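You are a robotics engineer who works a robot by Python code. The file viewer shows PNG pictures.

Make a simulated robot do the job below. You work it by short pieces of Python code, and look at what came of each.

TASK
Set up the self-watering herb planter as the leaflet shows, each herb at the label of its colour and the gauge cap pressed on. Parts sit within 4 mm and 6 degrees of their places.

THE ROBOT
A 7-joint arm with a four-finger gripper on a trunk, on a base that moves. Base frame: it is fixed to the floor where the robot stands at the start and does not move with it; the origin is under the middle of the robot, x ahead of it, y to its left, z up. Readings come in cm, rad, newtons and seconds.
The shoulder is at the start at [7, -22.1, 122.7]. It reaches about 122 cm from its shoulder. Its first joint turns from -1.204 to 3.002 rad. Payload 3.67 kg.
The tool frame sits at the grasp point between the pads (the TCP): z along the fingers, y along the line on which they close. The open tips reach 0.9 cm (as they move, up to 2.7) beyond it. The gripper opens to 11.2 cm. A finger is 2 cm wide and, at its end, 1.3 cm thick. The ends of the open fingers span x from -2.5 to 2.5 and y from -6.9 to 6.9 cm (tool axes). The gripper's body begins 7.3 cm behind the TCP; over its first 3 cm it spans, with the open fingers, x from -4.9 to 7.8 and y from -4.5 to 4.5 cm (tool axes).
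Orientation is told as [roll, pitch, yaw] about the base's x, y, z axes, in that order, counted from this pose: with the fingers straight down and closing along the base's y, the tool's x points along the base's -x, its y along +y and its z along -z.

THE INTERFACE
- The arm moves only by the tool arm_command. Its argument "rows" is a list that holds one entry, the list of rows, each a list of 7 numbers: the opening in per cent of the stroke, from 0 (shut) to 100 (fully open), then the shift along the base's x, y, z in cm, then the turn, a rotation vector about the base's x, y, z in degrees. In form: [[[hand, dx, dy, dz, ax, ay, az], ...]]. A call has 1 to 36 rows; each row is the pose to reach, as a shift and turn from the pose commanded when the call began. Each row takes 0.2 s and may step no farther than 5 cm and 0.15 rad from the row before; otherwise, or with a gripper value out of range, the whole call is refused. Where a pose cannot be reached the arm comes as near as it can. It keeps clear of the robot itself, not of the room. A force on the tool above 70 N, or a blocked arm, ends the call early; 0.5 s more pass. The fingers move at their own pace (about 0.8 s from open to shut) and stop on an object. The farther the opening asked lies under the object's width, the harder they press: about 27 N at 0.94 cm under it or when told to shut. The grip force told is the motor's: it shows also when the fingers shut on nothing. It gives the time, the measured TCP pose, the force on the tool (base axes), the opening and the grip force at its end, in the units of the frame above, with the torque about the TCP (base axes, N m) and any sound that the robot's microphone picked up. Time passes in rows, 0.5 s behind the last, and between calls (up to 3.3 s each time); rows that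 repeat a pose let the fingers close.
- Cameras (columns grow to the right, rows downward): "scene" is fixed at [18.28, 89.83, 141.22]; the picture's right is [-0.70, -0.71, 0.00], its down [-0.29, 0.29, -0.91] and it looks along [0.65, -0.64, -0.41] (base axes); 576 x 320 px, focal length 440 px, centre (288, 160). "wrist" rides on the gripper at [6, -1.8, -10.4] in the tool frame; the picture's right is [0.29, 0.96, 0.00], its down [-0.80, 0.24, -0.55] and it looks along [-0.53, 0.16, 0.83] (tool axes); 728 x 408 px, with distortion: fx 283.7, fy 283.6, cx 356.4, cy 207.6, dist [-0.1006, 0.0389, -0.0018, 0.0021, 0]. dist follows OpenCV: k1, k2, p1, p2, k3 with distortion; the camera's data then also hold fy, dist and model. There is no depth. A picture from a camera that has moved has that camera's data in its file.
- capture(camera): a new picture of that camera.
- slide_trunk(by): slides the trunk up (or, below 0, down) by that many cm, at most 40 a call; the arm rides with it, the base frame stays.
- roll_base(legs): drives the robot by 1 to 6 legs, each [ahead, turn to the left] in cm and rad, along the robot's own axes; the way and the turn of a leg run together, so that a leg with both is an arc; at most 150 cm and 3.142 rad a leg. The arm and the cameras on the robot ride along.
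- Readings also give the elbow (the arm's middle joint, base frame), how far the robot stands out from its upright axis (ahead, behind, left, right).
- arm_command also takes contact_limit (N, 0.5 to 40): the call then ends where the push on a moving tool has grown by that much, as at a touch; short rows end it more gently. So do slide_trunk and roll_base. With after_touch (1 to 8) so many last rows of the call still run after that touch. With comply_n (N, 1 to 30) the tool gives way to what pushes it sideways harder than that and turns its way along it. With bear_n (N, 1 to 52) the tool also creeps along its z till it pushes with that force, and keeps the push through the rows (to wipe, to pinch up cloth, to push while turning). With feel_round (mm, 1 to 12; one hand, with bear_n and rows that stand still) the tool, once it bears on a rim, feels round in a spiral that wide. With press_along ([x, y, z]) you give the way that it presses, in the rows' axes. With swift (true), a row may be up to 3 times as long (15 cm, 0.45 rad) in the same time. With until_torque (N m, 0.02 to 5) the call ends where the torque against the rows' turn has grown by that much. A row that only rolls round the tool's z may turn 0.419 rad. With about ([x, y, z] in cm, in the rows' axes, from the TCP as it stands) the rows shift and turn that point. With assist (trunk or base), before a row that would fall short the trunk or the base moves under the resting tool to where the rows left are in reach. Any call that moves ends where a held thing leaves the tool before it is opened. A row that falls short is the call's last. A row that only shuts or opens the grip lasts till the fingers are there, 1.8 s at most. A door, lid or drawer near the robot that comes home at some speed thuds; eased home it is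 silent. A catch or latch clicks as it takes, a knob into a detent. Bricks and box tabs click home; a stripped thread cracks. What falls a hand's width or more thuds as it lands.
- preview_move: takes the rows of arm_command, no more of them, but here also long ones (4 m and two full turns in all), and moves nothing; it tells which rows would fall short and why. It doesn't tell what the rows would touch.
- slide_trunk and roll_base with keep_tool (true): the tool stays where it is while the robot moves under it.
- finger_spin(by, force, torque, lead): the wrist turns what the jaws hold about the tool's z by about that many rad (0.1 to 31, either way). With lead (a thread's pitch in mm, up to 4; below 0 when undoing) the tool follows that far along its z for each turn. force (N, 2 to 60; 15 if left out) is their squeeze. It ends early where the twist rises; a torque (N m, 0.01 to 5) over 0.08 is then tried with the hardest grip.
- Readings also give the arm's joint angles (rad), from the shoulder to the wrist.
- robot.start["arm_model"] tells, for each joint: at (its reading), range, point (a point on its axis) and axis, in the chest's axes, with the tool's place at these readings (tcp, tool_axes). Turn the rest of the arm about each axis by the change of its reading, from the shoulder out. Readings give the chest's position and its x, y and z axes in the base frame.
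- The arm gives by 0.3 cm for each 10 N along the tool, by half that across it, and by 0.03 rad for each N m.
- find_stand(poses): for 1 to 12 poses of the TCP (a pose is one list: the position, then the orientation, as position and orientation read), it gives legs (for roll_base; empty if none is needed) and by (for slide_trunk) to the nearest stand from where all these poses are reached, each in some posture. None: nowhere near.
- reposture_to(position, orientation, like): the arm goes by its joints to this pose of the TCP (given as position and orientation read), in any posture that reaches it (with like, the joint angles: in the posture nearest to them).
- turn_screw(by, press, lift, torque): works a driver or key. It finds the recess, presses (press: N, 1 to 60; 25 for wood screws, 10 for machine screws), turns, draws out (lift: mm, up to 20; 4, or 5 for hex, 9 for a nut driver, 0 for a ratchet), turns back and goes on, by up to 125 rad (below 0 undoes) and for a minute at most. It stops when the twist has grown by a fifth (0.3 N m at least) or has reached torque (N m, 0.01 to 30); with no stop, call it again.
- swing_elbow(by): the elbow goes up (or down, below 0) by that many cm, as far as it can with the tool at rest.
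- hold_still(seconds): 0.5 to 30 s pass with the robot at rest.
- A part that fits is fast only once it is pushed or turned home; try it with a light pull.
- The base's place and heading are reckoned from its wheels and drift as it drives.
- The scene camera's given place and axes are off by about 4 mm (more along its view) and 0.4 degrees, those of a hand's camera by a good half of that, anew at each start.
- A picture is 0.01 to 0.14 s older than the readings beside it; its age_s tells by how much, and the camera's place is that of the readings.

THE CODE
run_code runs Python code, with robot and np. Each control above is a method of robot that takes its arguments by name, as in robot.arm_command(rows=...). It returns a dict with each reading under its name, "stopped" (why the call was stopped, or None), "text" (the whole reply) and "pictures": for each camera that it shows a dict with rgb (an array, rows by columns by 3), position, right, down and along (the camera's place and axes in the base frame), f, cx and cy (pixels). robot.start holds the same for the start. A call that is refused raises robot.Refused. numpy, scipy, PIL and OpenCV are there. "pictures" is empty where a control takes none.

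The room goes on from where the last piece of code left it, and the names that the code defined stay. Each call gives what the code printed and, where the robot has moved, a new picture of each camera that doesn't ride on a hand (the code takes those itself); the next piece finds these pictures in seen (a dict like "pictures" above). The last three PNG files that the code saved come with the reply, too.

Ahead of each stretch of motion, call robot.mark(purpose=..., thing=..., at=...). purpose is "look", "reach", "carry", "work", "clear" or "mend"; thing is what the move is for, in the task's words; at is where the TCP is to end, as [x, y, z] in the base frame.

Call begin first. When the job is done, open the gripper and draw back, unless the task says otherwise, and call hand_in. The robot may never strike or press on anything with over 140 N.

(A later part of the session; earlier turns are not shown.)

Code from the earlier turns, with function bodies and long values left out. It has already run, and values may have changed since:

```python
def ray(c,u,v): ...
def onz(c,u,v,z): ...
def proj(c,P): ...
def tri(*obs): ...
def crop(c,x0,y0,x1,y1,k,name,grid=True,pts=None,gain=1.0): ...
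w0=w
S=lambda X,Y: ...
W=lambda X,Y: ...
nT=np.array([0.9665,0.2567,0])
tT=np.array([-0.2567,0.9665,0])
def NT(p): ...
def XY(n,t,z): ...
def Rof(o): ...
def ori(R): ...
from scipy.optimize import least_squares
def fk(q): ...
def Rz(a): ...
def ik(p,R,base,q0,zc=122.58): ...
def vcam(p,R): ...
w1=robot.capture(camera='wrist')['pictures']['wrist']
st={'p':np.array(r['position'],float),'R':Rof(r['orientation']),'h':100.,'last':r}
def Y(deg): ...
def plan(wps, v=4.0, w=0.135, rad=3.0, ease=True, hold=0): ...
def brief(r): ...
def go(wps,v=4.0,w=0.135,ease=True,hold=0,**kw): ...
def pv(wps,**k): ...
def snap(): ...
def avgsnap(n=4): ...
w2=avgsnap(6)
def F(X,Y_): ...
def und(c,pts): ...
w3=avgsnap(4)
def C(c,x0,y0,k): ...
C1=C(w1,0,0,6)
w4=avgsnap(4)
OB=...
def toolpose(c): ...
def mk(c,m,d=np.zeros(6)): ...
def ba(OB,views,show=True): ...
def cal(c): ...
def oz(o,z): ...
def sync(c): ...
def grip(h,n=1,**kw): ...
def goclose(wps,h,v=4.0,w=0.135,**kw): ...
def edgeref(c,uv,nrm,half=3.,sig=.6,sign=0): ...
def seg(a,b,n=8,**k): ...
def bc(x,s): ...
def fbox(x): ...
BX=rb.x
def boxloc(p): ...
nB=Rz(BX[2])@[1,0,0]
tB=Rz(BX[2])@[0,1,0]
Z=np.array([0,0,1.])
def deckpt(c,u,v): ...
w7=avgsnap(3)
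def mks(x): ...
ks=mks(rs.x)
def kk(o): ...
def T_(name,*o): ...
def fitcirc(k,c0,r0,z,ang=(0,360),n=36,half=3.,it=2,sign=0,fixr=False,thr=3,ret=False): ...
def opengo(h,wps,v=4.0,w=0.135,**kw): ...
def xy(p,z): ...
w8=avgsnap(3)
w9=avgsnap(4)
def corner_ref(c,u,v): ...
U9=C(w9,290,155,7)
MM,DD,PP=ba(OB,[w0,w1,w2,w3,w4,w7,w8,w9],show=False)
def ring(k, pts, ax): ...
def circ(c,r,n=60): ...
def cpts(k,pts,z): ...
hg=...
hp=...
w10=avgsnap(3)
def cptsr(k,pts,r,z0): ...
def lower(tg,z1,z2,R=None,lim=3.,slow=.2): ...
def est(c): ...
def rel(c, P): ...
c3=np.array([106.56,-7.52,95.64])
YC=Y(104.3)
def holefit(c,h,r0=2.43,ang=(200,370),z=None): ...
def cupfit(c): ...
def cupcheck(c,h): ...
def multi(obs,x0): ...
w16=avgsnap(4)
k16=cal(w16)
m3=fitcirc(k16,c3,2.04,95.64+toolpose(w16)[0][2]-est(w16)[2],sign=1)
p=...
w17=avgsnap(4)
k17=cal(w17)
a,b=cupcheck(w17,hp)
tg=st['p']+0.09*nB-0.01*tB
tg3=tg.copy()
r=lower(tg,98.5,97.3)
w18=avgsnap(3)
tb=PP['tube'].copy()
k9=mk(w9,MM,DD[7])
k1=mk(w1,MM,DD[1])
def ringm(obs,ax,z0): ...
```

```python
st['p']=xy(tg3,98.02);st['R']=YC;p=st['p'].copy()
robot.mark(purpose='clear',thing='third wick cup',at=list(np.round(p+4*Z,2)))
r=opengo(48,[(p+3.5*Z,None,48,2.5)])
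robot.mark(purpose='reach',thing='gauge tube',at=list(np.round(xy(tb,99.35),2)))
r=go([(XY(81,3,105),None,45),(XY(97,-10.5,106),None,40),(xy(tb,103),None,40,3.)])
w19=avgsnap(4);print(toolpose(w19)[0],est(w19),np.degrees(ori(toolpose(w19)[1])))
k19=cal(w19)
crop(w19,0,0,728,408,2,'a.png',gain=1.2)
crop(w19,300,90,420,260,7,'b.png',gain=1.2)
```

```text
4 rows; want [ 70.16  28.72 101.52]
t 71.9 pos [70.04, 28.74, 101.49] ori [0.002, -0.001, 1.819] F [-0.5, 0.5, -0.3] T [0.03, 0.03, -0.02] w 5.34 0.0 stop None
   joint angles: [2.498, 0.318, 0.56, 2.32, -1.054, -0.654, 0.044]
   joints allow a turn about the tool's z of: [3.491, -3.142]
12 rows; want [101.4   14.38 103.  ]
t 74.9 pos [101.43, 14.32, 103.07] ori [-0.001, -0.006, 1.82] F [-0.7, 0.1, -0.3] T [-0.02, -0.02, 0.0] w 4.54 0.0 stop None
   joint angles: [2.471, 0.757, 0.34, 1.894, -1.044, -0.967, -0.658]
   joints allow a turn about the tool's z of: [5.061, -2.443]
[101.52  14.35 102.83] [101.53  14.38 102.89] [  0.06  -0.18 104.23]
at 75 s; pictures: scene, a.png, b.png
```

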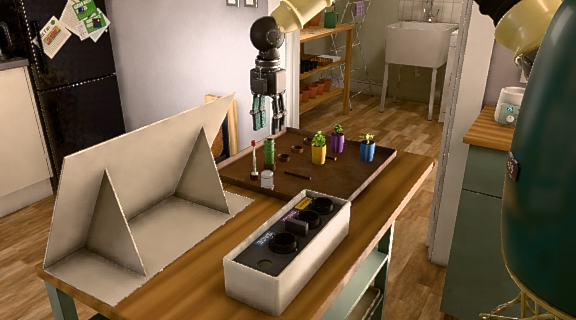

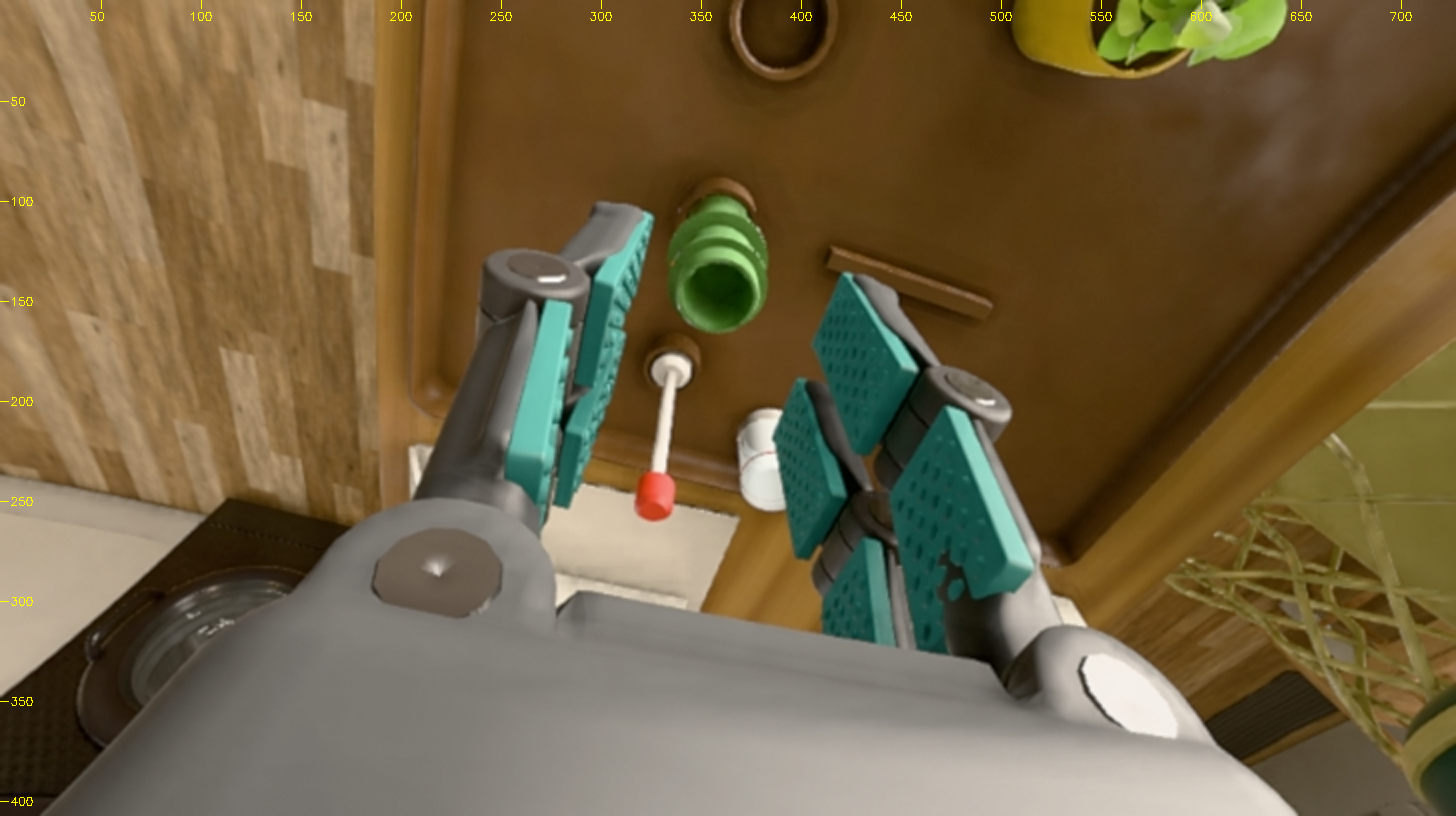

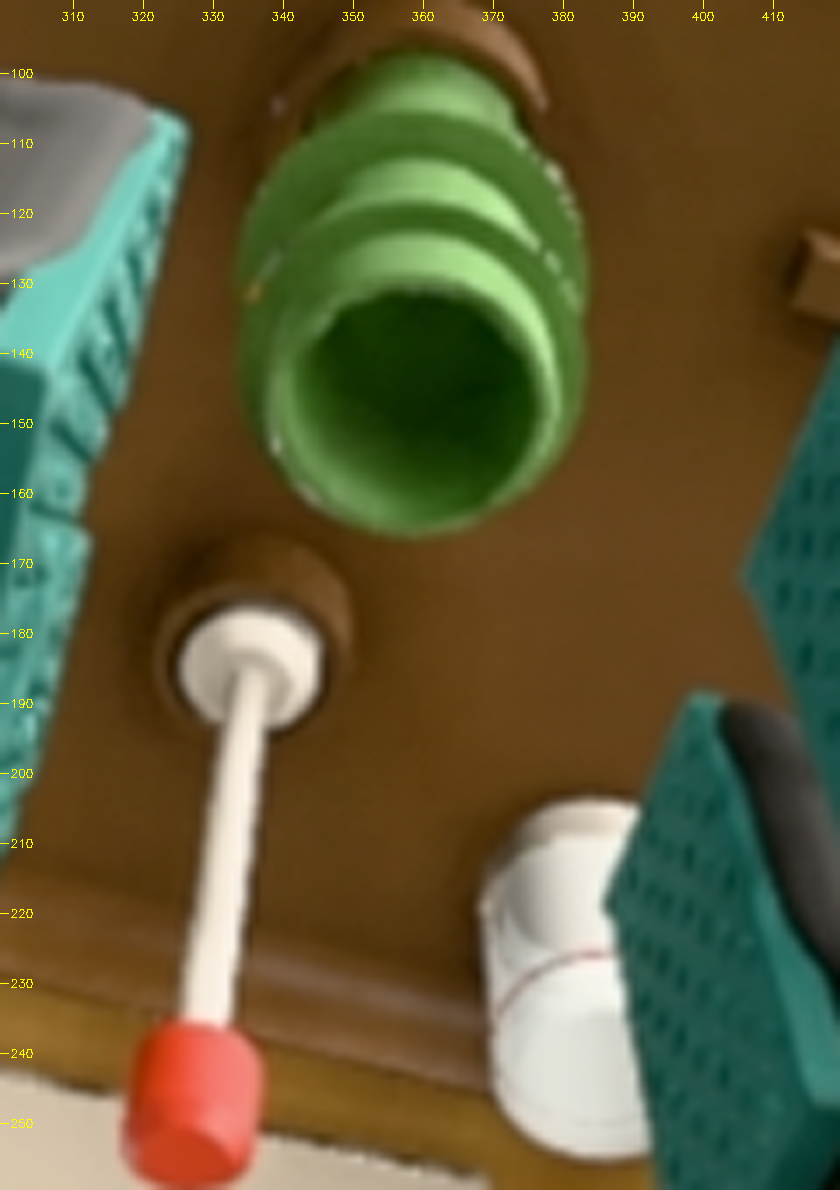

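```python
G=C(w19,300,90,7)
OB['tube'].append(G(417,405));OB['ft'].append(G(186,1157));OB['fb'].append(G(250,670))
MM2,DD2,PP2=ba(OB,[w0,w1,w2,w3,w4,w7,w8,w9,w19],show=False)
for k in('tube','ft','fb','cap'):print(k,PP2[k],NT(PP2[k]))
k19=mk(w19,MM2,DD2[-1]);p19=toolpose(w19)[0]+DD2[-1][:3]
tb=PP2['tube']
t_=cpts(k19,[G(*p) for p in[(270,410),(312,500),(415,536),(510,500),(561,405)]],tb[2]);print(t_-p19)
t_=cpts(k19,[G(*p) for p in[(291,400),(330,322),(415,290),(500,320),(540,400)]],tb[2]);print(t_-p19)
print('upper ring',ringm([(k19,G(*p)) for p in[(240,360),(415,200),(588,360),(300,245),(530,240)]],tb,96.3))
print('upper foot',ringm([(k19,G(*p)) for p in[(415,233),(325,268),(510,266),(555,350)]],tb,96.3))
print('lower ring',ringm([(k19,G(*p)) for p in[(236,280),(415,110),(588,280),(290,160),(535,155)]],tb,94))
print('lower foot',ringm([(k19,G(*p)) for p in[(415,157),(345,178),(490,180),(530,230)]],tb,94))
ft=PP2['ft'];fb=PP2['fb']
print('head r',[np.linalg.norm(onz(k19,*G(*p)[1:],ft[2]-.15)[:2]-ft[:2]) for p in[(121,1135),(254,1150)]])
print('head low',ringm([(k19,G(*p)) for p in[(195,1020),(150,1033),(240,1038),(263,1080),(131,1075)]],ft,98))
print('bulb',ringm([(k19,G(*p)) for p in[(178,665),(250,605),(323,665),(200,715),(300,715)]],fb,90))
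print('rod',np.linalg.norm(onz(k19,*G(184,1000)[1:],97.5)-onz(k19,*G(234,1005)[1:],97.5)))
```

```text
rms 0.5914620504447349 m [-0.05 -0.06  0.21] [ 0.17 -0.1   0.21] sd [0.05 0.03 0.11] [0.07 0.11 0.07] g [2.49 0.51 5.58 2.22 0.86 2.58]
[[-0.01 -0.29  0.   -0.02  0.01 -0.52]
 [ 0.01 -0.01  0.01 -0.   -0.02 -0.02]
 [ 0.04  0.01 -0.01 -0.   -0.04  0.11]
 [ 0.05  0.02  0.05  0.   -0.02 -0.07]
 [-0.01 -0.11 -0.04 -0.02  0.01 -0.04]
 [-0.03 -0.01 -0.   -0.    0.   -0.01]
 [ 0.03  0.01  0.    0.   -0.01  0.01]
 [-0.03  0.11 -0.01  0.05  0.    0.01]
 [-0.06 -0.01  0.01  0.01  0.02  0.02]]
tube [101.43  14.38  97.28] [101.7 -12.1  97.3]
ft [99.82 21.25 99.24] [101.9  -5.1  99.2]
fb [99.85 21.22 89.99] [101.9  -5.1  90. ]
cap [93.26 22.87 93.  ] [96.  -1.8 93. ]
[101.45  14.39   1.22] [ 26.13 -32.25  97.28] [-0.01  0.02 -0.   -0.01  0.01]
[-0.01  0.04 -5.56]
[101.41  14.43   1.05] [ 26.1  -32.19  97.28] [ 0.  0. -0.  0. -0.]
[-0.05  0.09 -5.56]
upper ring (array([ 1.51, 96.56]), array([ 0.02,  0.01, -0.02, -0.01,  0.  ]))
upper foot (array([ 1.22, 96.5 ]), array([ 0.  , -0.01,  0.01,  0.  ]))
lower ring (array([ 1.7, 94.3]), array([ 0.03, -0.  , -0.03,  0.01, -0.  ]))
lower foot (array([ 1.22, 94.12]), array([-0., -0.,  0., -0.]))
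head r [np.float64(0.6647391706110395), np.float64(0.6105200723811227)]
head low (array([ 0.67, 98.03]), array([ 0.02,  0.02, -0.04, -0.03,  0.02]))
bulb (array([ 0.97, 89.96]), array([-0.  ,  0.  , -0.  ,  0.03, -0.03]))
rod 0.5037412899036536
at 75 s; pictures: none, as the robot has not moved
```

```python
tg=st['p']+np.array([-0.03,0.04,0])
r=go([(xy(tg,101),None,34),(xy(tg,99.42),None,32,1.5)],v=2.)
if not r['stopped'] and abs(r['ft_force'][2])<3: r=grip(12)
w20=avgsnap(3);print(toolpose(w20)[0],est(w20))
crop(w20,300,80,430,240,7,'a.png',gain=1.2)
```

```text
4 rows; want [101.37  14.42  99.42]
t 76.1 pos [101.35, 14.3, 99.43] ori [0.001, -0.006, 1.819] F [0.2, 0.7, 0.1] T [0.03, 0.02, 0.02] w 3.58 0.1 stop None
   joint angles: [2.416, 0.75, 0.333, 1.894, -1.075, -0.911, -0.639]
   joints allow a turn about the tool's z of: [5.236, -2.443]
t 77.0 pos [101.37, 14.32, 99.57] ori [-0.001, -0.004, 1.819] F [-0.4, -0.7, 3.1] T [-0.03, -0.02, 0.0] w 2.28 23.2 stop None
   mean force: [0.17, -0.44, 2.58]
   joint angles: [2.417, 0.754, 0.339, 1.894, -1.079, -0.92, -0.637]
   joints allow a turn about the tool's z of: [5.236, -2.443]
[101.54  14.46  99.48] [101.51  14.43  99.47]
at 77 s; pictures: scene, a.png
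```

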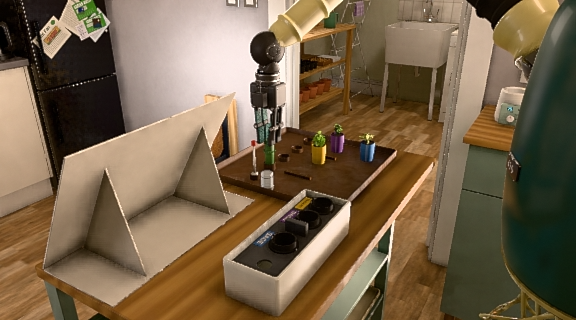

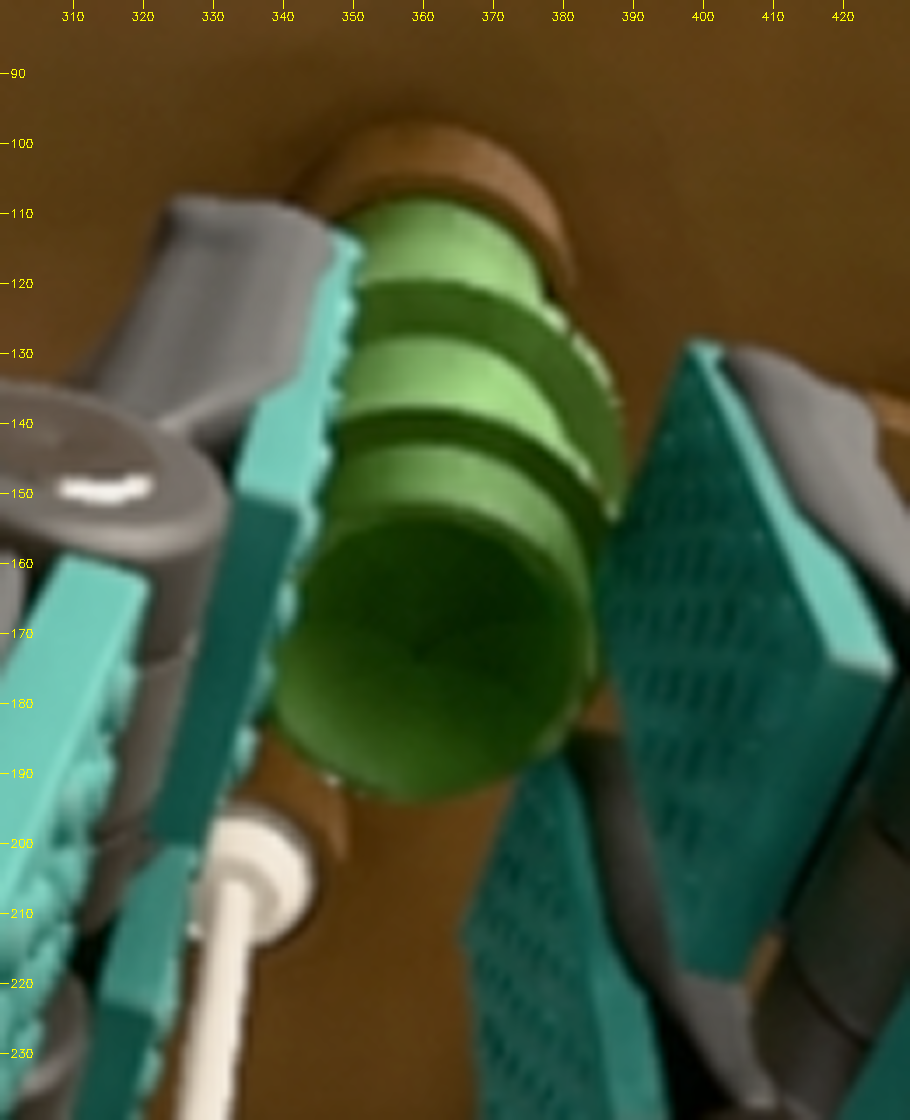

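```python
p=st['p'].copy();hg2=hg+np.array([.09,-.03,0])
robot.mark(purpose='carry',thing='gauge tube',at=list(np.round(xy(hg2,100.3),2)))
r=go([(p+3*Z,None,None,1.5),(p+7*Z-.5*nT,None,None,3.),(XY(91,-6,110),None),(xy(hg2-3*tB+2*nB,110),None),(xy(hg2,106.9),None,None,2.5)])
w21=avgsnap(4);k21=cal(w21);print(toolpose(w21)[0],est(w21),np.degrees(ori(toolpose(w21)[1])))
crop(w21,300,60,430,220,7,'a.png',gain=1.3,pts=proj(k21,circ(hg2,1.33)))
crop(seen['scene'],220,170,330,300,8,'b.png')
```

```text
20 rows; want [ 64.91  49.39 106.9 ]
t 81.5 pos [64.77, 49.12, 107.01] ori [0.003, -0.001, 1.819] F [0.5, 0.6, 0.1] T [0.0, 0.0, 0.02] w 2.28 23.1 stop None
   joint angles: [2.414, 0.049, 0.808, 1.951, -0.759, -0.824, -0.012]
   joints allow a turn about the tool's z of: [1.745, -3.316]
[ 64.99  49.34 106.88] [ 64.93  49.27 106.88] [  0.07   0.06 104.31]
at 81 s; pictures: scene, a.png, b.png
```

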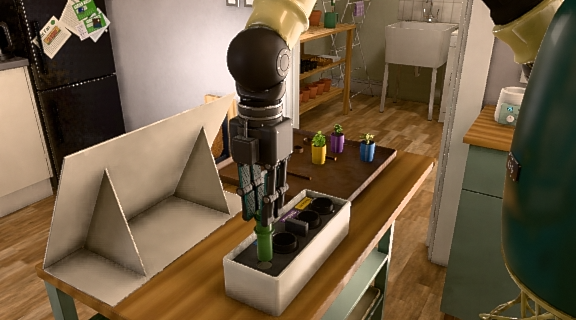

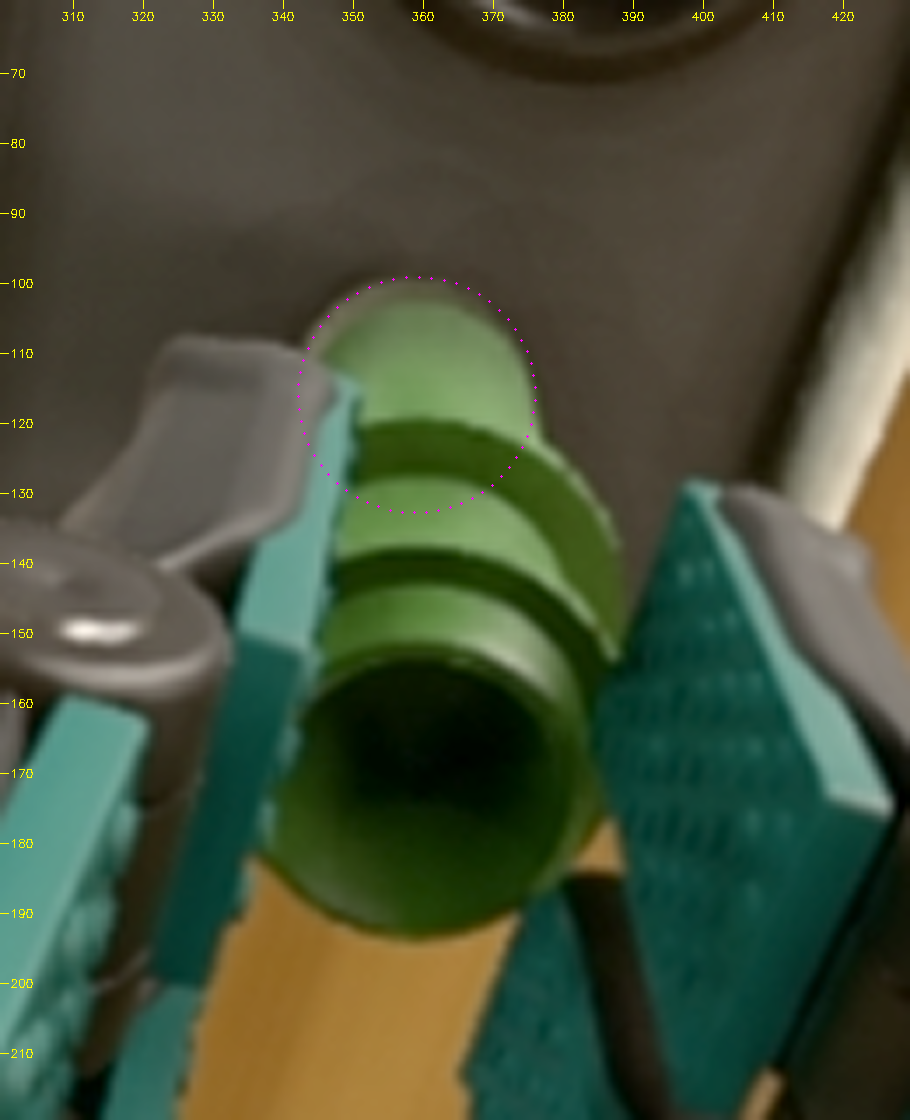

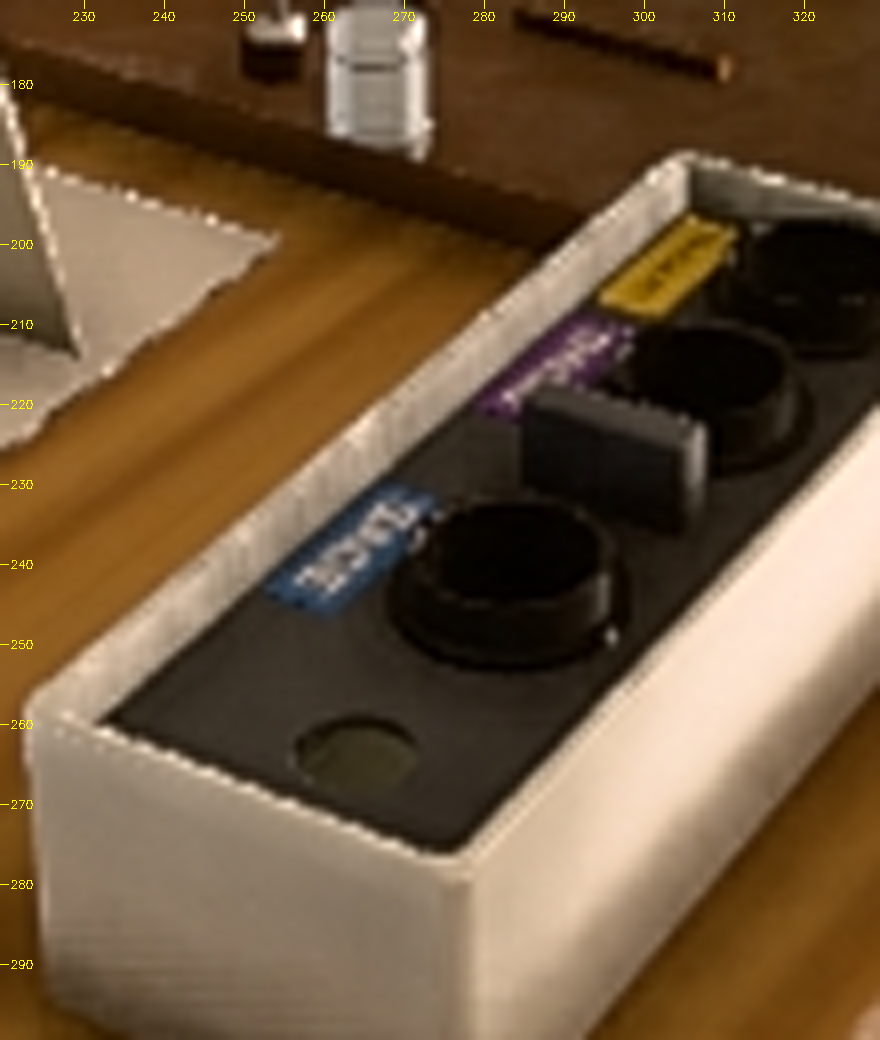

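```python
p21=toolpose(w21)[0];J=C(w21,300,60,7)
crop(w21,335,90,385,130,20,'a.png',gain=1.6)
def fixr(k,pts,r,z,x0):
    f=least_squares(lambda y:[np.linalg.norm(onz(k,*p[1:],z)[:2]-y)-r for p in pts],x0[:2]);return np.r_[f.x,z],f.fun
h_=fixr(k21,[J(*p) for p in[(305,342),(345,295),(405,276),(460,285),(500,315)]],1.33,94.78,hg2);print(h_)
b_=fixr(k21,[J(*p) for p in[(328,355),(370,312),(420,299),(470,310),(515,350),(537,410)]],1.2,p21[2]-10.9,hg2);print(b_)
print(Rz(-BX[2])@(h_[0]-b_[0]),Rz(-BX[2])@(b_[0]-p21))
t_=fixr(k21,[J(*p) for p in[(415,642),(330,675),(510,672),(420,941),(300,890),(530,900)]],1.2,p21[2]-2.15,hg2);print(Rz(-BX[2])@(t_[0]-p21),t_[1])
```

```text
(array([64.98, 49.39, 94.78]), array([-0.01,  0.01, -0.  ,  0.  , -0.  ]))
(array([64.95, 49.2 , 95.98]), array([-0.02,  0.01,  0.01, -0.  , -0.02,  0.01]))
[ 0.07  0.17 -1.2 ] [ -0.08  -0.13 -10.9 ]
[-0.04  0.02 -2.15] [-0.03 -0.08 -0.09 -0.06 -0.08 -0.09]
at 81 s; pictures: a.png
```

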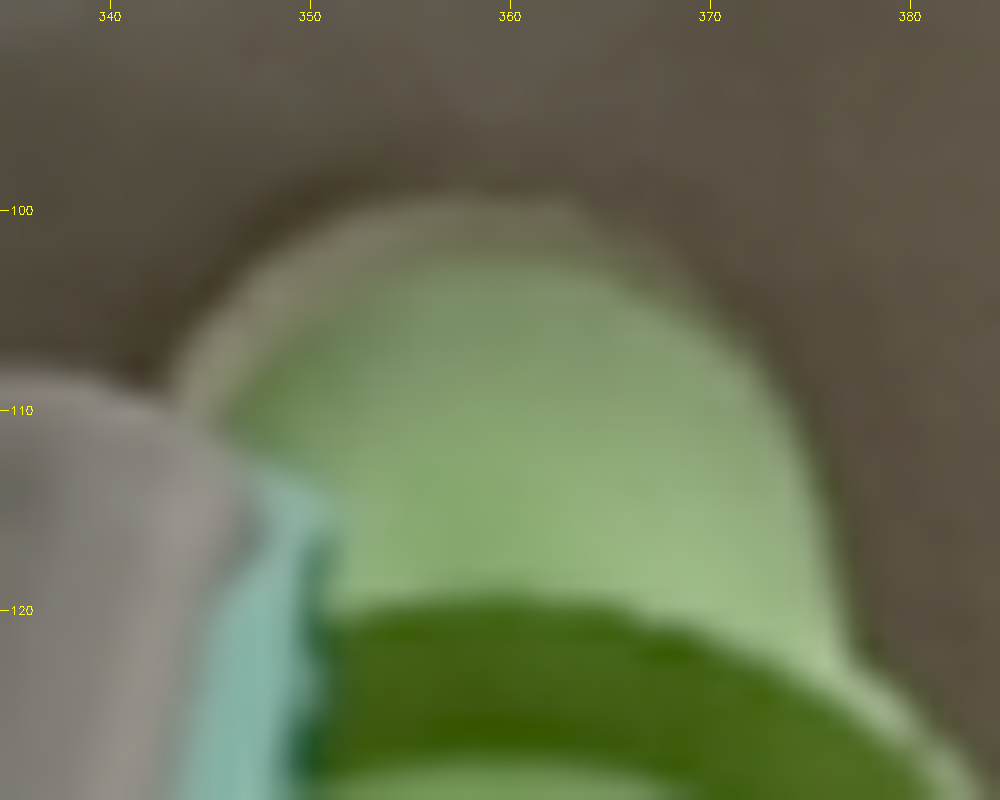

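```python
tg=st['p']+0.06*nB+0.13*tB;tg4=tg.copy()
r=go([(xy(tg,106.3),None,None,.35),(xy(tg,105.2),None,None,.35),(xy(tg,100.9),None,None,.5),(xy(tg,99.6),None,None,.2)],contact_limit=3)
w22=avgsnap(3);print(toolpose(w22)[0],est(w22))
crop(w22,260,40,470,260,5,'a.png',gain=1.3)
```

```text
22 rows; want [64.94 49.53 99.6 ]
t 85.8 pos [64.88, 49.51, 100.4] ori [0.003, -0.001, 1.819] F [0.5, 1.7, 0.3] T [-0.02, 0.01, 0.03] w 2.28 23.2 stop stopped in row 19: the force on the tool changed by as much as was asked; the commanded pose now lies on the row's line, as far along as the tool got
   joint angles: [2.346, -0.012, 0.747, 1.955, -0.815, -0.717, 0.026]
   joints allow a turn about the tool's z of: [1.396, -3.316]
   stopped in row 19: the force on the tool changed by as much as was asked; the commanded pose now lies on the row's line, as far along as the tool got
[ 64.92  49.66 100.21] [ 64.95  49.62 100.25]
at 86 s; pictures: scene, a.png
```

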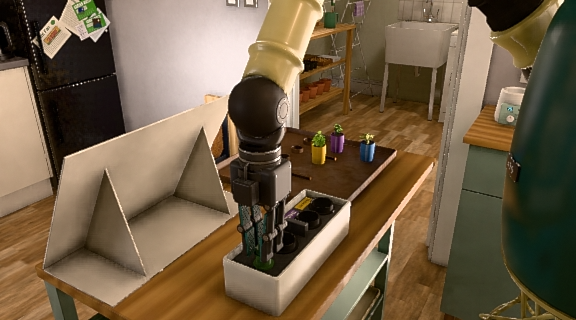

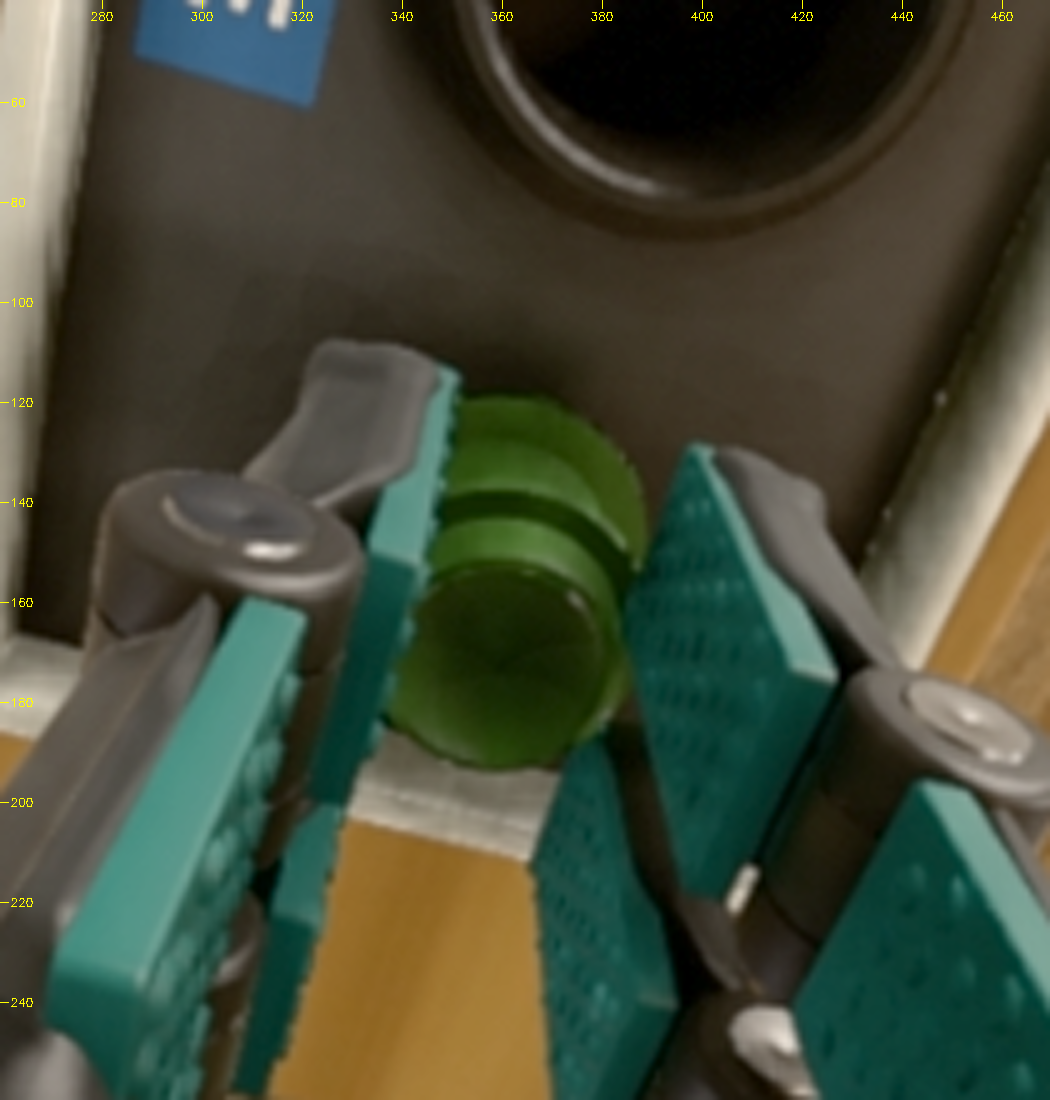

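```python
st['p']=xy(tg4,100.27);st['R']=YC;p=st['p'].copy()
robot.mark(purpose='clear',thing='gauge tube',at=list(np.round(p+3.5*Z,2)))
r=opengo(33,[(p+3.5*Z,None,33,2.5)])
w23=avgsnap(4);print(toolpose(w23)[0],est(w23))
robot.mark(purpose='reach',thing='float',at=list(np.round(xy(ft,100.8),2)))
r=go([(XY(79,22,106),None,33),(XY(90,-2,107),None,30),(XY(98,-5,106.5),None,28),(xy(ft,104),None,28,3.)])
w24=avgsnap(4);print(toolpose(w24)[0],est(w24),np.degrees(ori(toolpose(w24)[1])))
crop(w23,300,90,420,190,9,'a.png',gain=1.3)
crop(w24,300,80,450,220,7,'b.png',gain=1.0)
```

```text
4 rows; want [ 64.94  49.53 103.77]
t 87.3 pos [64.82, 49.5, 103.75] ori [0.003, -0.002, 1.819] F [-0.1, -0.7, -0.1] T [-0.02, 0.02, 0.01] w 3.68 0.0 stop None
   joint angles: [2.384, 0.016, 0.777, 1.951, -0.778, -0.77, 0.0]
   joints allow a turn about the tool's z of: [1.571, -3.316]
[ 65.06  49.63 103.75] [ 64.99  49.6  103.69]
15 rows; want [ 99.82  21.25 104.  ]
t 90.8 pos [99.79, 21.2, 103.97] ori [0.002, 0.002, 1.813] F [0.5, 0.1, -0.2] T [0.04, -0.01, -0.01] w 3.28 0.0 stop None
   joint angles: [2.428, 0.63, 0.398, 1.859, -0.96, -0.944, -0.611]
   joints allow a turn about the tool's z of: [4.887, -2.443]
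[ 99.9   21.24 103.98] [ 99.9   21.26 103.92] [  0.09   0.02 104.14]
at 91 s; pictures: scene, a.png, b.png
```

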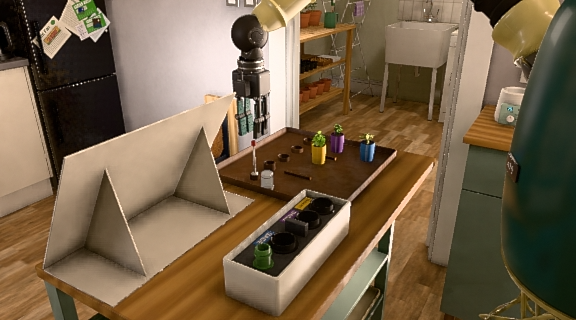

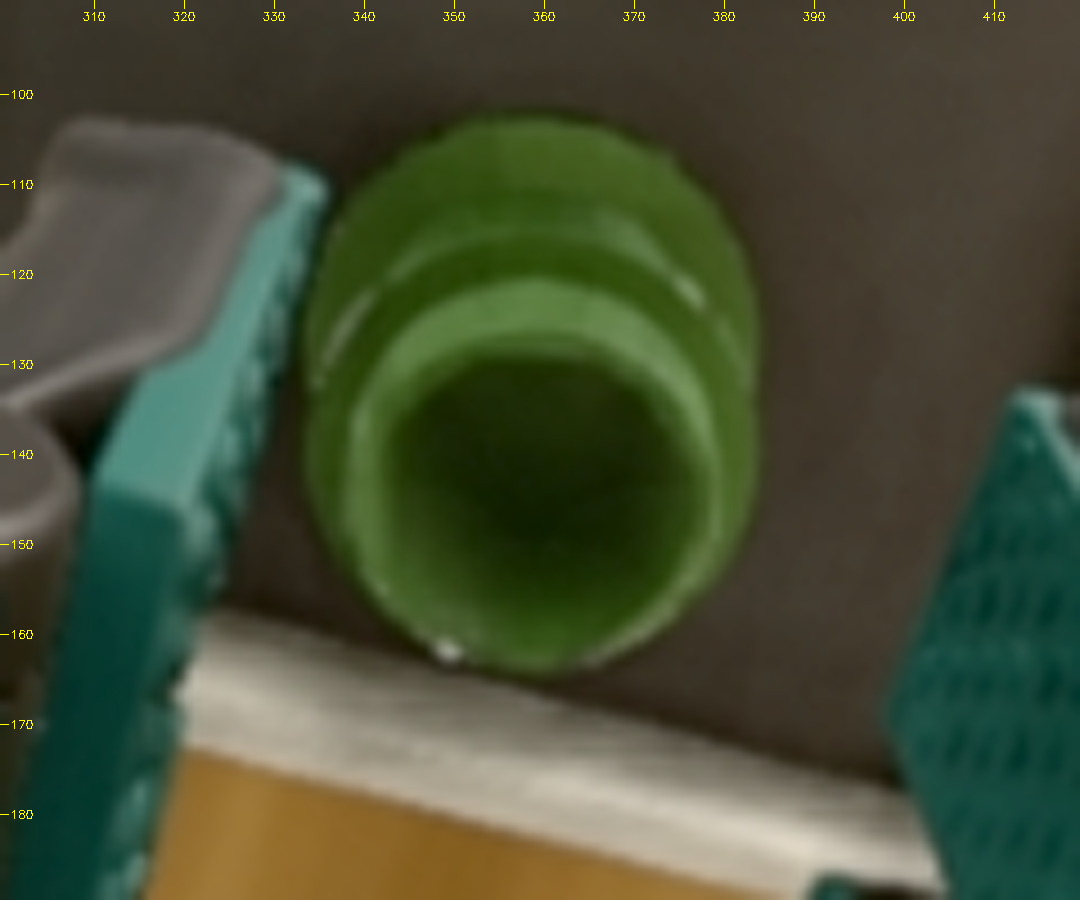

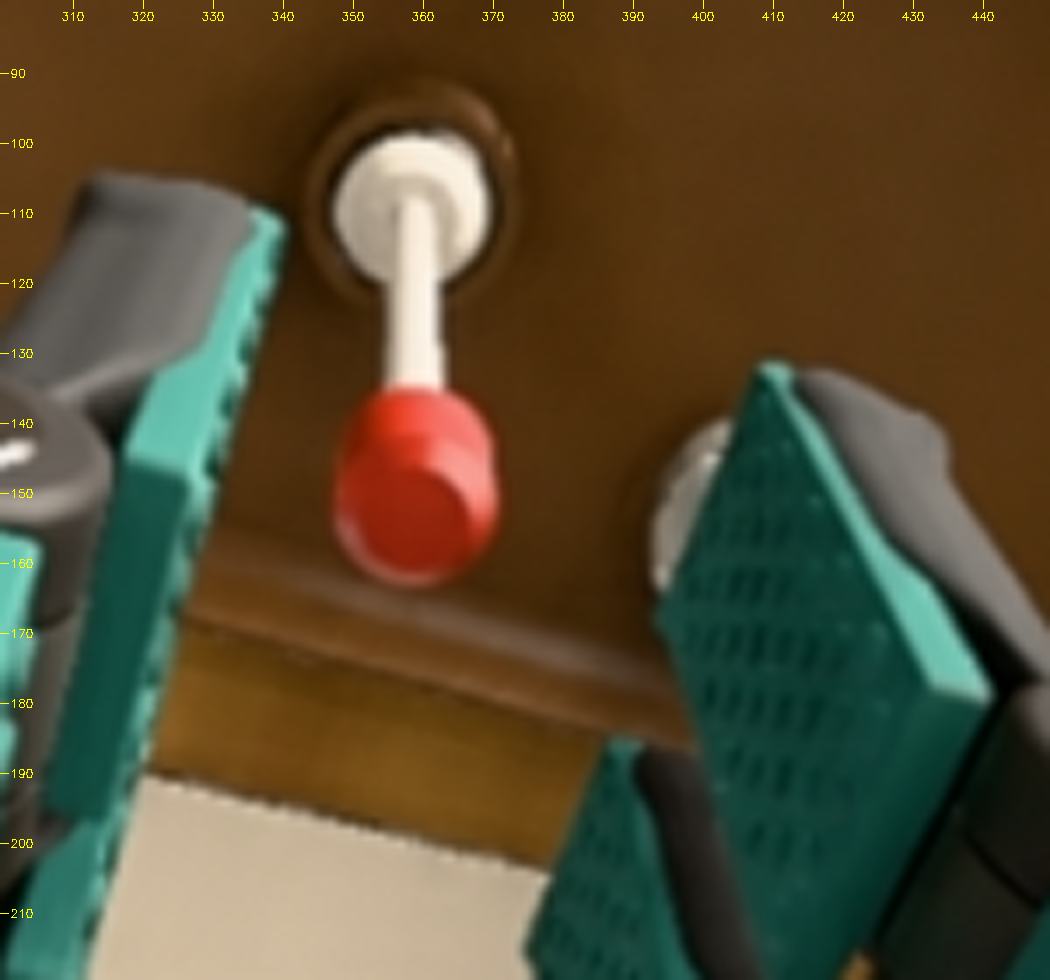

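```python
k23=cal(w23);k24=cal(w24);p23=toolpose(w23)[0];p24=toolpose(w24)[0]
L=C(w23,300,90,9);M_=C(w24,300,80,7)
tt=cpts(k23,[L(*p) for p in[(345,500),(385,605),(450,655),(535,673),(640,645),(710,560),(722,490),(535,333)]],98.08);print('tube top - tcp',tt-p23)
fl=cpts(k23,[L(*p) for p in[(306,340),(340,220),(430,143),(535,116),(650,145),(735,235),(761,340)]],95.05);print('flange - tcp',fl-p23)
print('in',cpts(k23,[L(*p) for p in[(378,490),(420,395),(535,355),(650,395),(698,490)]],98.08))
hd=cpts(k24,[M_(*p) for p in[(335,505),(360,565),(412,586),(470,562),(498,503)]],99.12);print('head - tcp',hd-p24)
print('head low',ringm([(k24,M_(*p)) for p in[(415,385),(362,408),(470,408)]],hd,98))
bb=cpts(k24,[M_(*p) for p in[(334,210),(358,152),(412,129),(468,150),(492,210),(470,265),(355,265)]],89.95);print('bulb - tcp',bb-p24)
```

```text
[65.05 49.62  1.2 ] [-0.43 10.89 98.08] [ 0.04  0.   -0.01 -0.02  0.    0.01  0.02 -0.03]
tube top - tcp [-0.01 -0.01 -5.67]
[65.09 49.54  1.71] [-0.41 10.8  95.05] [-0.    0.01 -0.01  0.    0.01 -0.   -0.  ]
flange - tcp [ 0.04 -0.09 -8.7 ]
[65.04 49.62  1.05] [-0.44 10.9  98.08] [-0.01  0.02 -0.02  0.    0.  ]
in [65.04 49.62 98.08]
[99.87 21.3   0.66] [ 26.31 -25.16  99.12] [-0.01  0.    0.01 -0.02  0.01]
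head - tcp [-0.03  0.06 -4.86]
head low (array([ 0.62, 97.9 ]), array([ 0.  , -0.01,  0.01]))
[99.87 21.26  0.96] [ 26.3  -25.19  89.95] [-0.01 -0.    0.    0.01 -0.01  0.    0.01]
bulb - tcp [ -0.03   0.02 -14.03]
at 91 s; pictures: none, as the robot has not moved
```

```python
tg=st['p']+np.array([-0.03,0.05,0])
r=go([(xy(tg,102.3),None,22),(xy(tg,100.8),None,19,1.5)],v=2.)
if not r['stopped'] and abs(r['ft_force'][2])<3: r=grip(3)
w25=avgsnap(3);print(toolpose(w25)[0],est(w25))
crop(w25,300,80,430,240,7,'a.png',gain=1.0)
```

```text
4 rows; want [ 99.79  21.3  100.8 ]
t 92.0 pos [99.71, 21.33, 100.77] ori [0.003, 0.002, 1.813] F [-0.7, 0.1, -0.1] T [0.03, -0.04, -0.01] w 2.05 0.0 stop None
   joint angles: [2.381, 0.625, 0.393, 1.859, -0.99, -0.901, -0.592]
   joints allow a turn about the tool's z of: [4.887, -2.443]
t 92.9 pos [99.94, 21.32, 100.77] ori [0.003, 0.0, 1.813] F [0.4, -0.9, 0.4] T [-0.01, 0.0, -0.01] w 0.76 22.8 stop None
   mean force: [-0.14, -0.26, -0.31]
   joint angles: [2.381, 0.625, 0.393, 1.859, -0.99, -0.901, -0.593]
   joints allow a turn about the tool's z of: [4.887, -2.443]
[ 99.87  21.43 100.83] [ 99.95  21.41 100.74]
at 93 s; pictures: scene, a.png
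```

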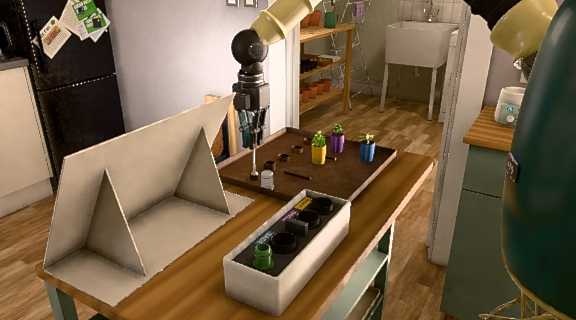

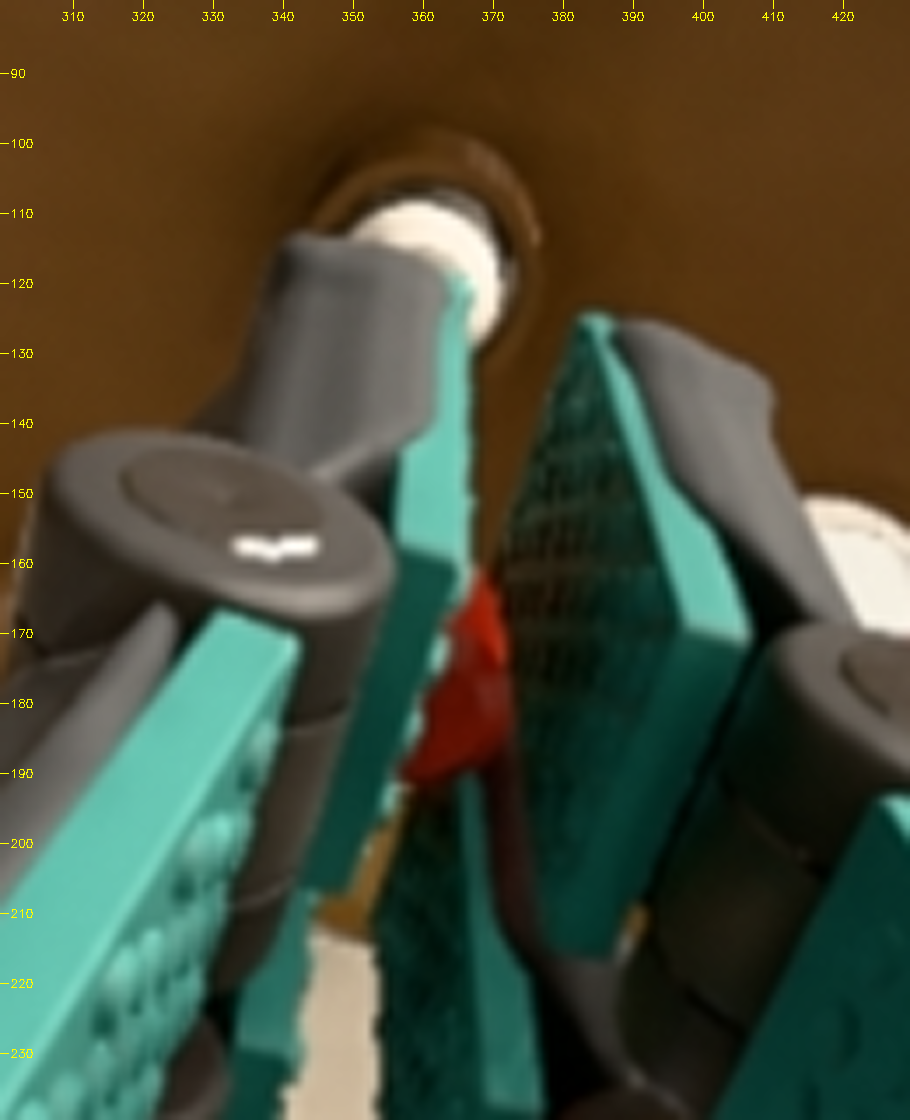

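```python
p=st['p'].copy();tu=np.array([64.95,49.52,0])
robot.mark(purpose='carry',thing='float',at=list(np.round(xy(tu,101.8),2)))
r=go([(p+2.6*Z,None,None,1.5),(p+7*Z-1*nT-.3*tT,None,None,3.),(XY(89,-2,112),None),(xy(tu-3*tB+1.5*nB,113),None),(xy(tu,111.2),None,None,2.)])
w26=avgsnap(4);k26=cal(w26);p26=toolpose(w26)[0];print(p26,est(w26),np.degrees(ori(toolpose(w26)[1])))
crop(w26,325,75,395,145,14,'a.png',gain=1.0)
sc=robot.capture(camera='scene')['pictures']['scene'];crop(sc,235,180,305,280,11,'b.png')
```

```text
19 rows; want [ 64.95  49.52 111.2 ]
t 97.0 pos [64.79, 49.58, 111.32] ori [0.003, 0.002, 1.813] F [-0.2, 0.3, 0.7] T [0.01, 0.0, 0.0] w 0.71 21.6 stop None
   joint angles: [2.478, 0.056, 0.817, 1.929, -0.67, -0.876, -0.077]
   joints allow a turn about the tool's z of: [1.745, -3.316]
[ 64.91  49.65 111.15] [ 64.9   49.66 111.17] [  0.18  -0.02 104.01]
at 97 s; pictures: scene, a.png, b.png
```

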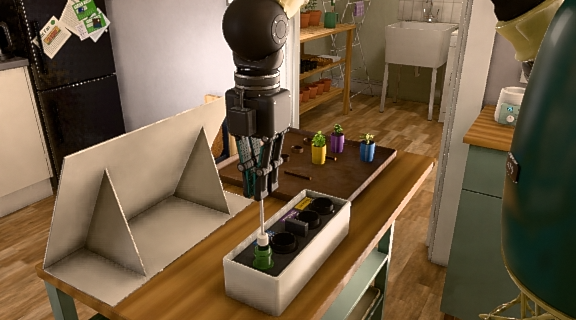

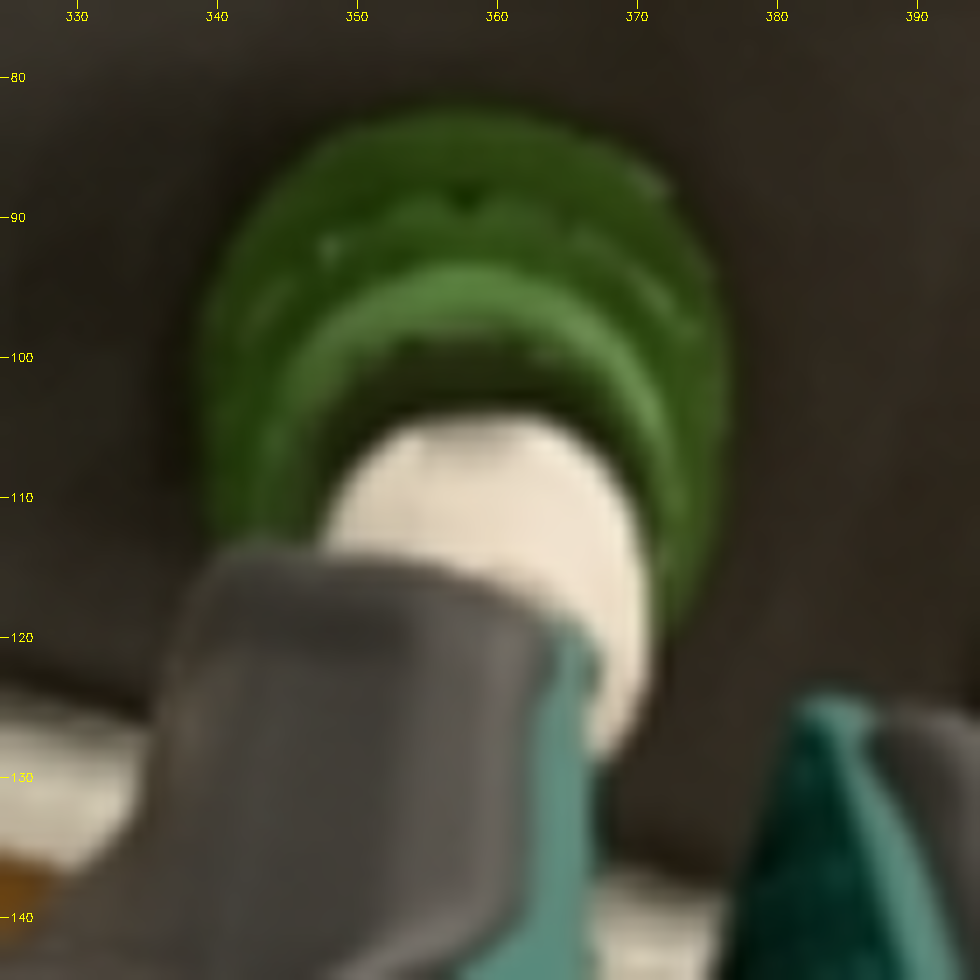

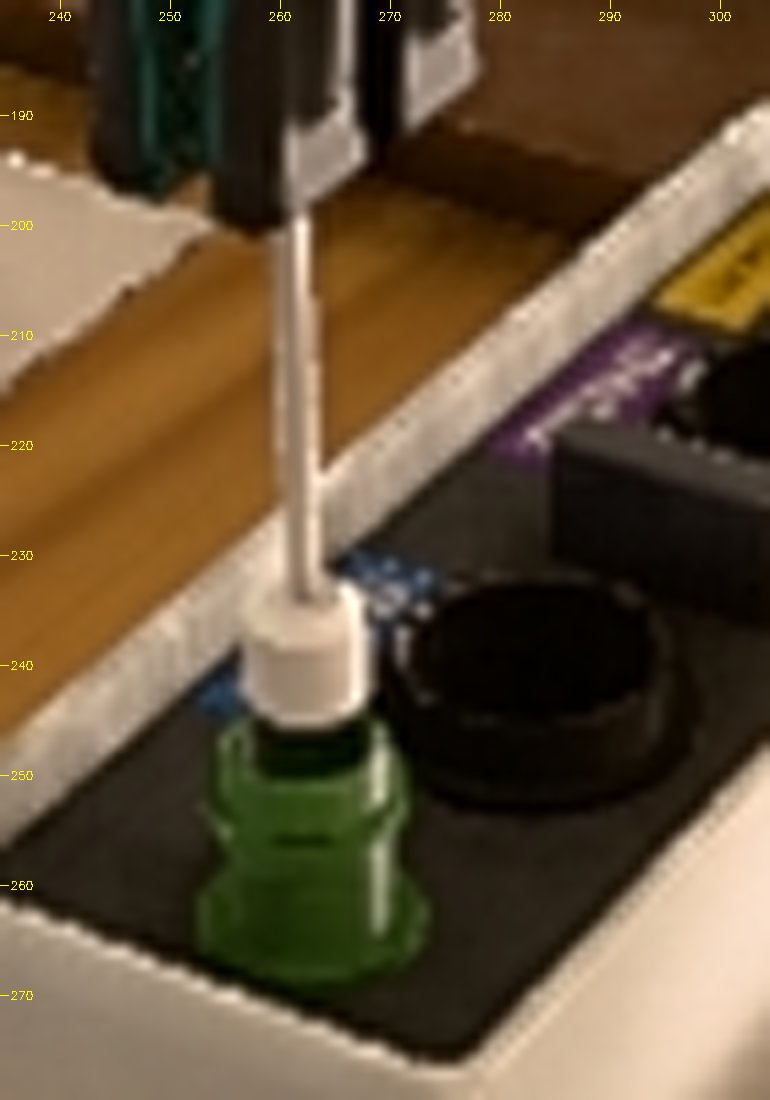

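```python
N_=C(w26,325,75,14)
h_=fixr(k26,[N_(*p) for p in[(308,470),(350,380),(410,340),(470,330),(560,355),(620,415),(650,500)]],1.05,98.08,tu);print(h_)
f_=fixr(k26,[N_(*p) for p in[(197,370),(235,240),(330,145),(470,108),(600,140),(700,240),(733,380)]],1.7,95.05,tu);print(f_)
for dz in(12.2,11.9):
    b_=fixr(k26,[N_(*p) for p in[(328,530),(365,455),(420,418),(490,410),(560,425),(620,480)]],.93,p26[2]-dz,tu);print(b_,Rz(-BX[2])@(h_[0]-b_[0]),Rz(-BX[2])@(b_[0]-p26))
Sx=C(sc,235,180,11)
for nm,p,z in[('bulb low',(308,690),99.1),('bulb top',(306,612),100.3),('tube top',(310,738),98.08),('flange',(314,915),95.05)]:
    print(nm,boxloc(onz(ks,*Sx(*p)[1:],z)))
```

```text
(array([64.92, 49.6 , 98.08]), array([-0.06,  0.01,  0.02,  0.01, -0.  , -0.03, -0.02]))
(array([64.99, 49.56, 95.05]), array([ 0.03,  0.01, -0.01, -0.02,  0.01,  0.02,  0.02]))
(array([64.83, 49.65, 98.95]), array([-0.02,  0.01,  0.01, -0.01,  0.  , -0.01])) [ 0.08 -0.07 -0.87] [ -0.08   0.02 -12.2 ]
(array([64.86, 49.6 , 99.25]), array([-0.03,  0.01,  0.02, -0.01,  0.  , -0.01])) [ 0.06 -0.01 -1.17] [ -0.06  -0.04 -11.9 ]
bulb low [-0.42 10.92 99.1 ]
bulb top [ -0.27  10.7  100.3 ]
tube top [-0.3  10.73 98.08]
flange [-0.45 10.98 95.05]
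at 97 s; pictures: none, as the robot has not moved
```

```python
tg=st['p']+0.07*nB-0.04*tB;tg5=tg.copy()
r=go([(xy(tg,110.6),None,None,.3),(xy(tg,109.5),None,None,.3),(xy(tg,102.6),None,None,.5),(xy(tg,100.95),None,None,.22)],contact_limit=2)
w27=avgsnap(3);print(toolpose(w27)[0],est(w27))
crop(w27,300,80,430,240,6,'a.png',gain=1.2)
sc=robot.capture(camera='scene')['pictures']['scene'];crop(sc,235,200,305,280,11,'b.png',gain=1.3)
```

```text
29 rows; want [ 65.03  49.5  100.95]
t 103.4 pos [65.17, 49.41, 101.38] ori [0.003, 0.0, 1.813] F [0.3, 0.2, 1.1] T [0.01, 0.03, -0.01] w 0.71 21.5 stop stopped in row 29: the force on the tool changed by as much as was asked; the commanded pose now lies on the row's line, as far along as the tool got
   joint angles: [2.377, -0.026, 0.73, 1.955, -0.756, -0.705, -0.017]
   joints allow a turn about the tool's z of: [1.222, -3.316]
   stopped in row 29: the force on the tool changed by as much as was asked; the commanded pose now lies on the row's line, as far along as the tool got
[ 65.06  49.43 101.17] [ 65.16  49.46 101.21]
at 103 s; pictures: scene, a.png, b.png
```

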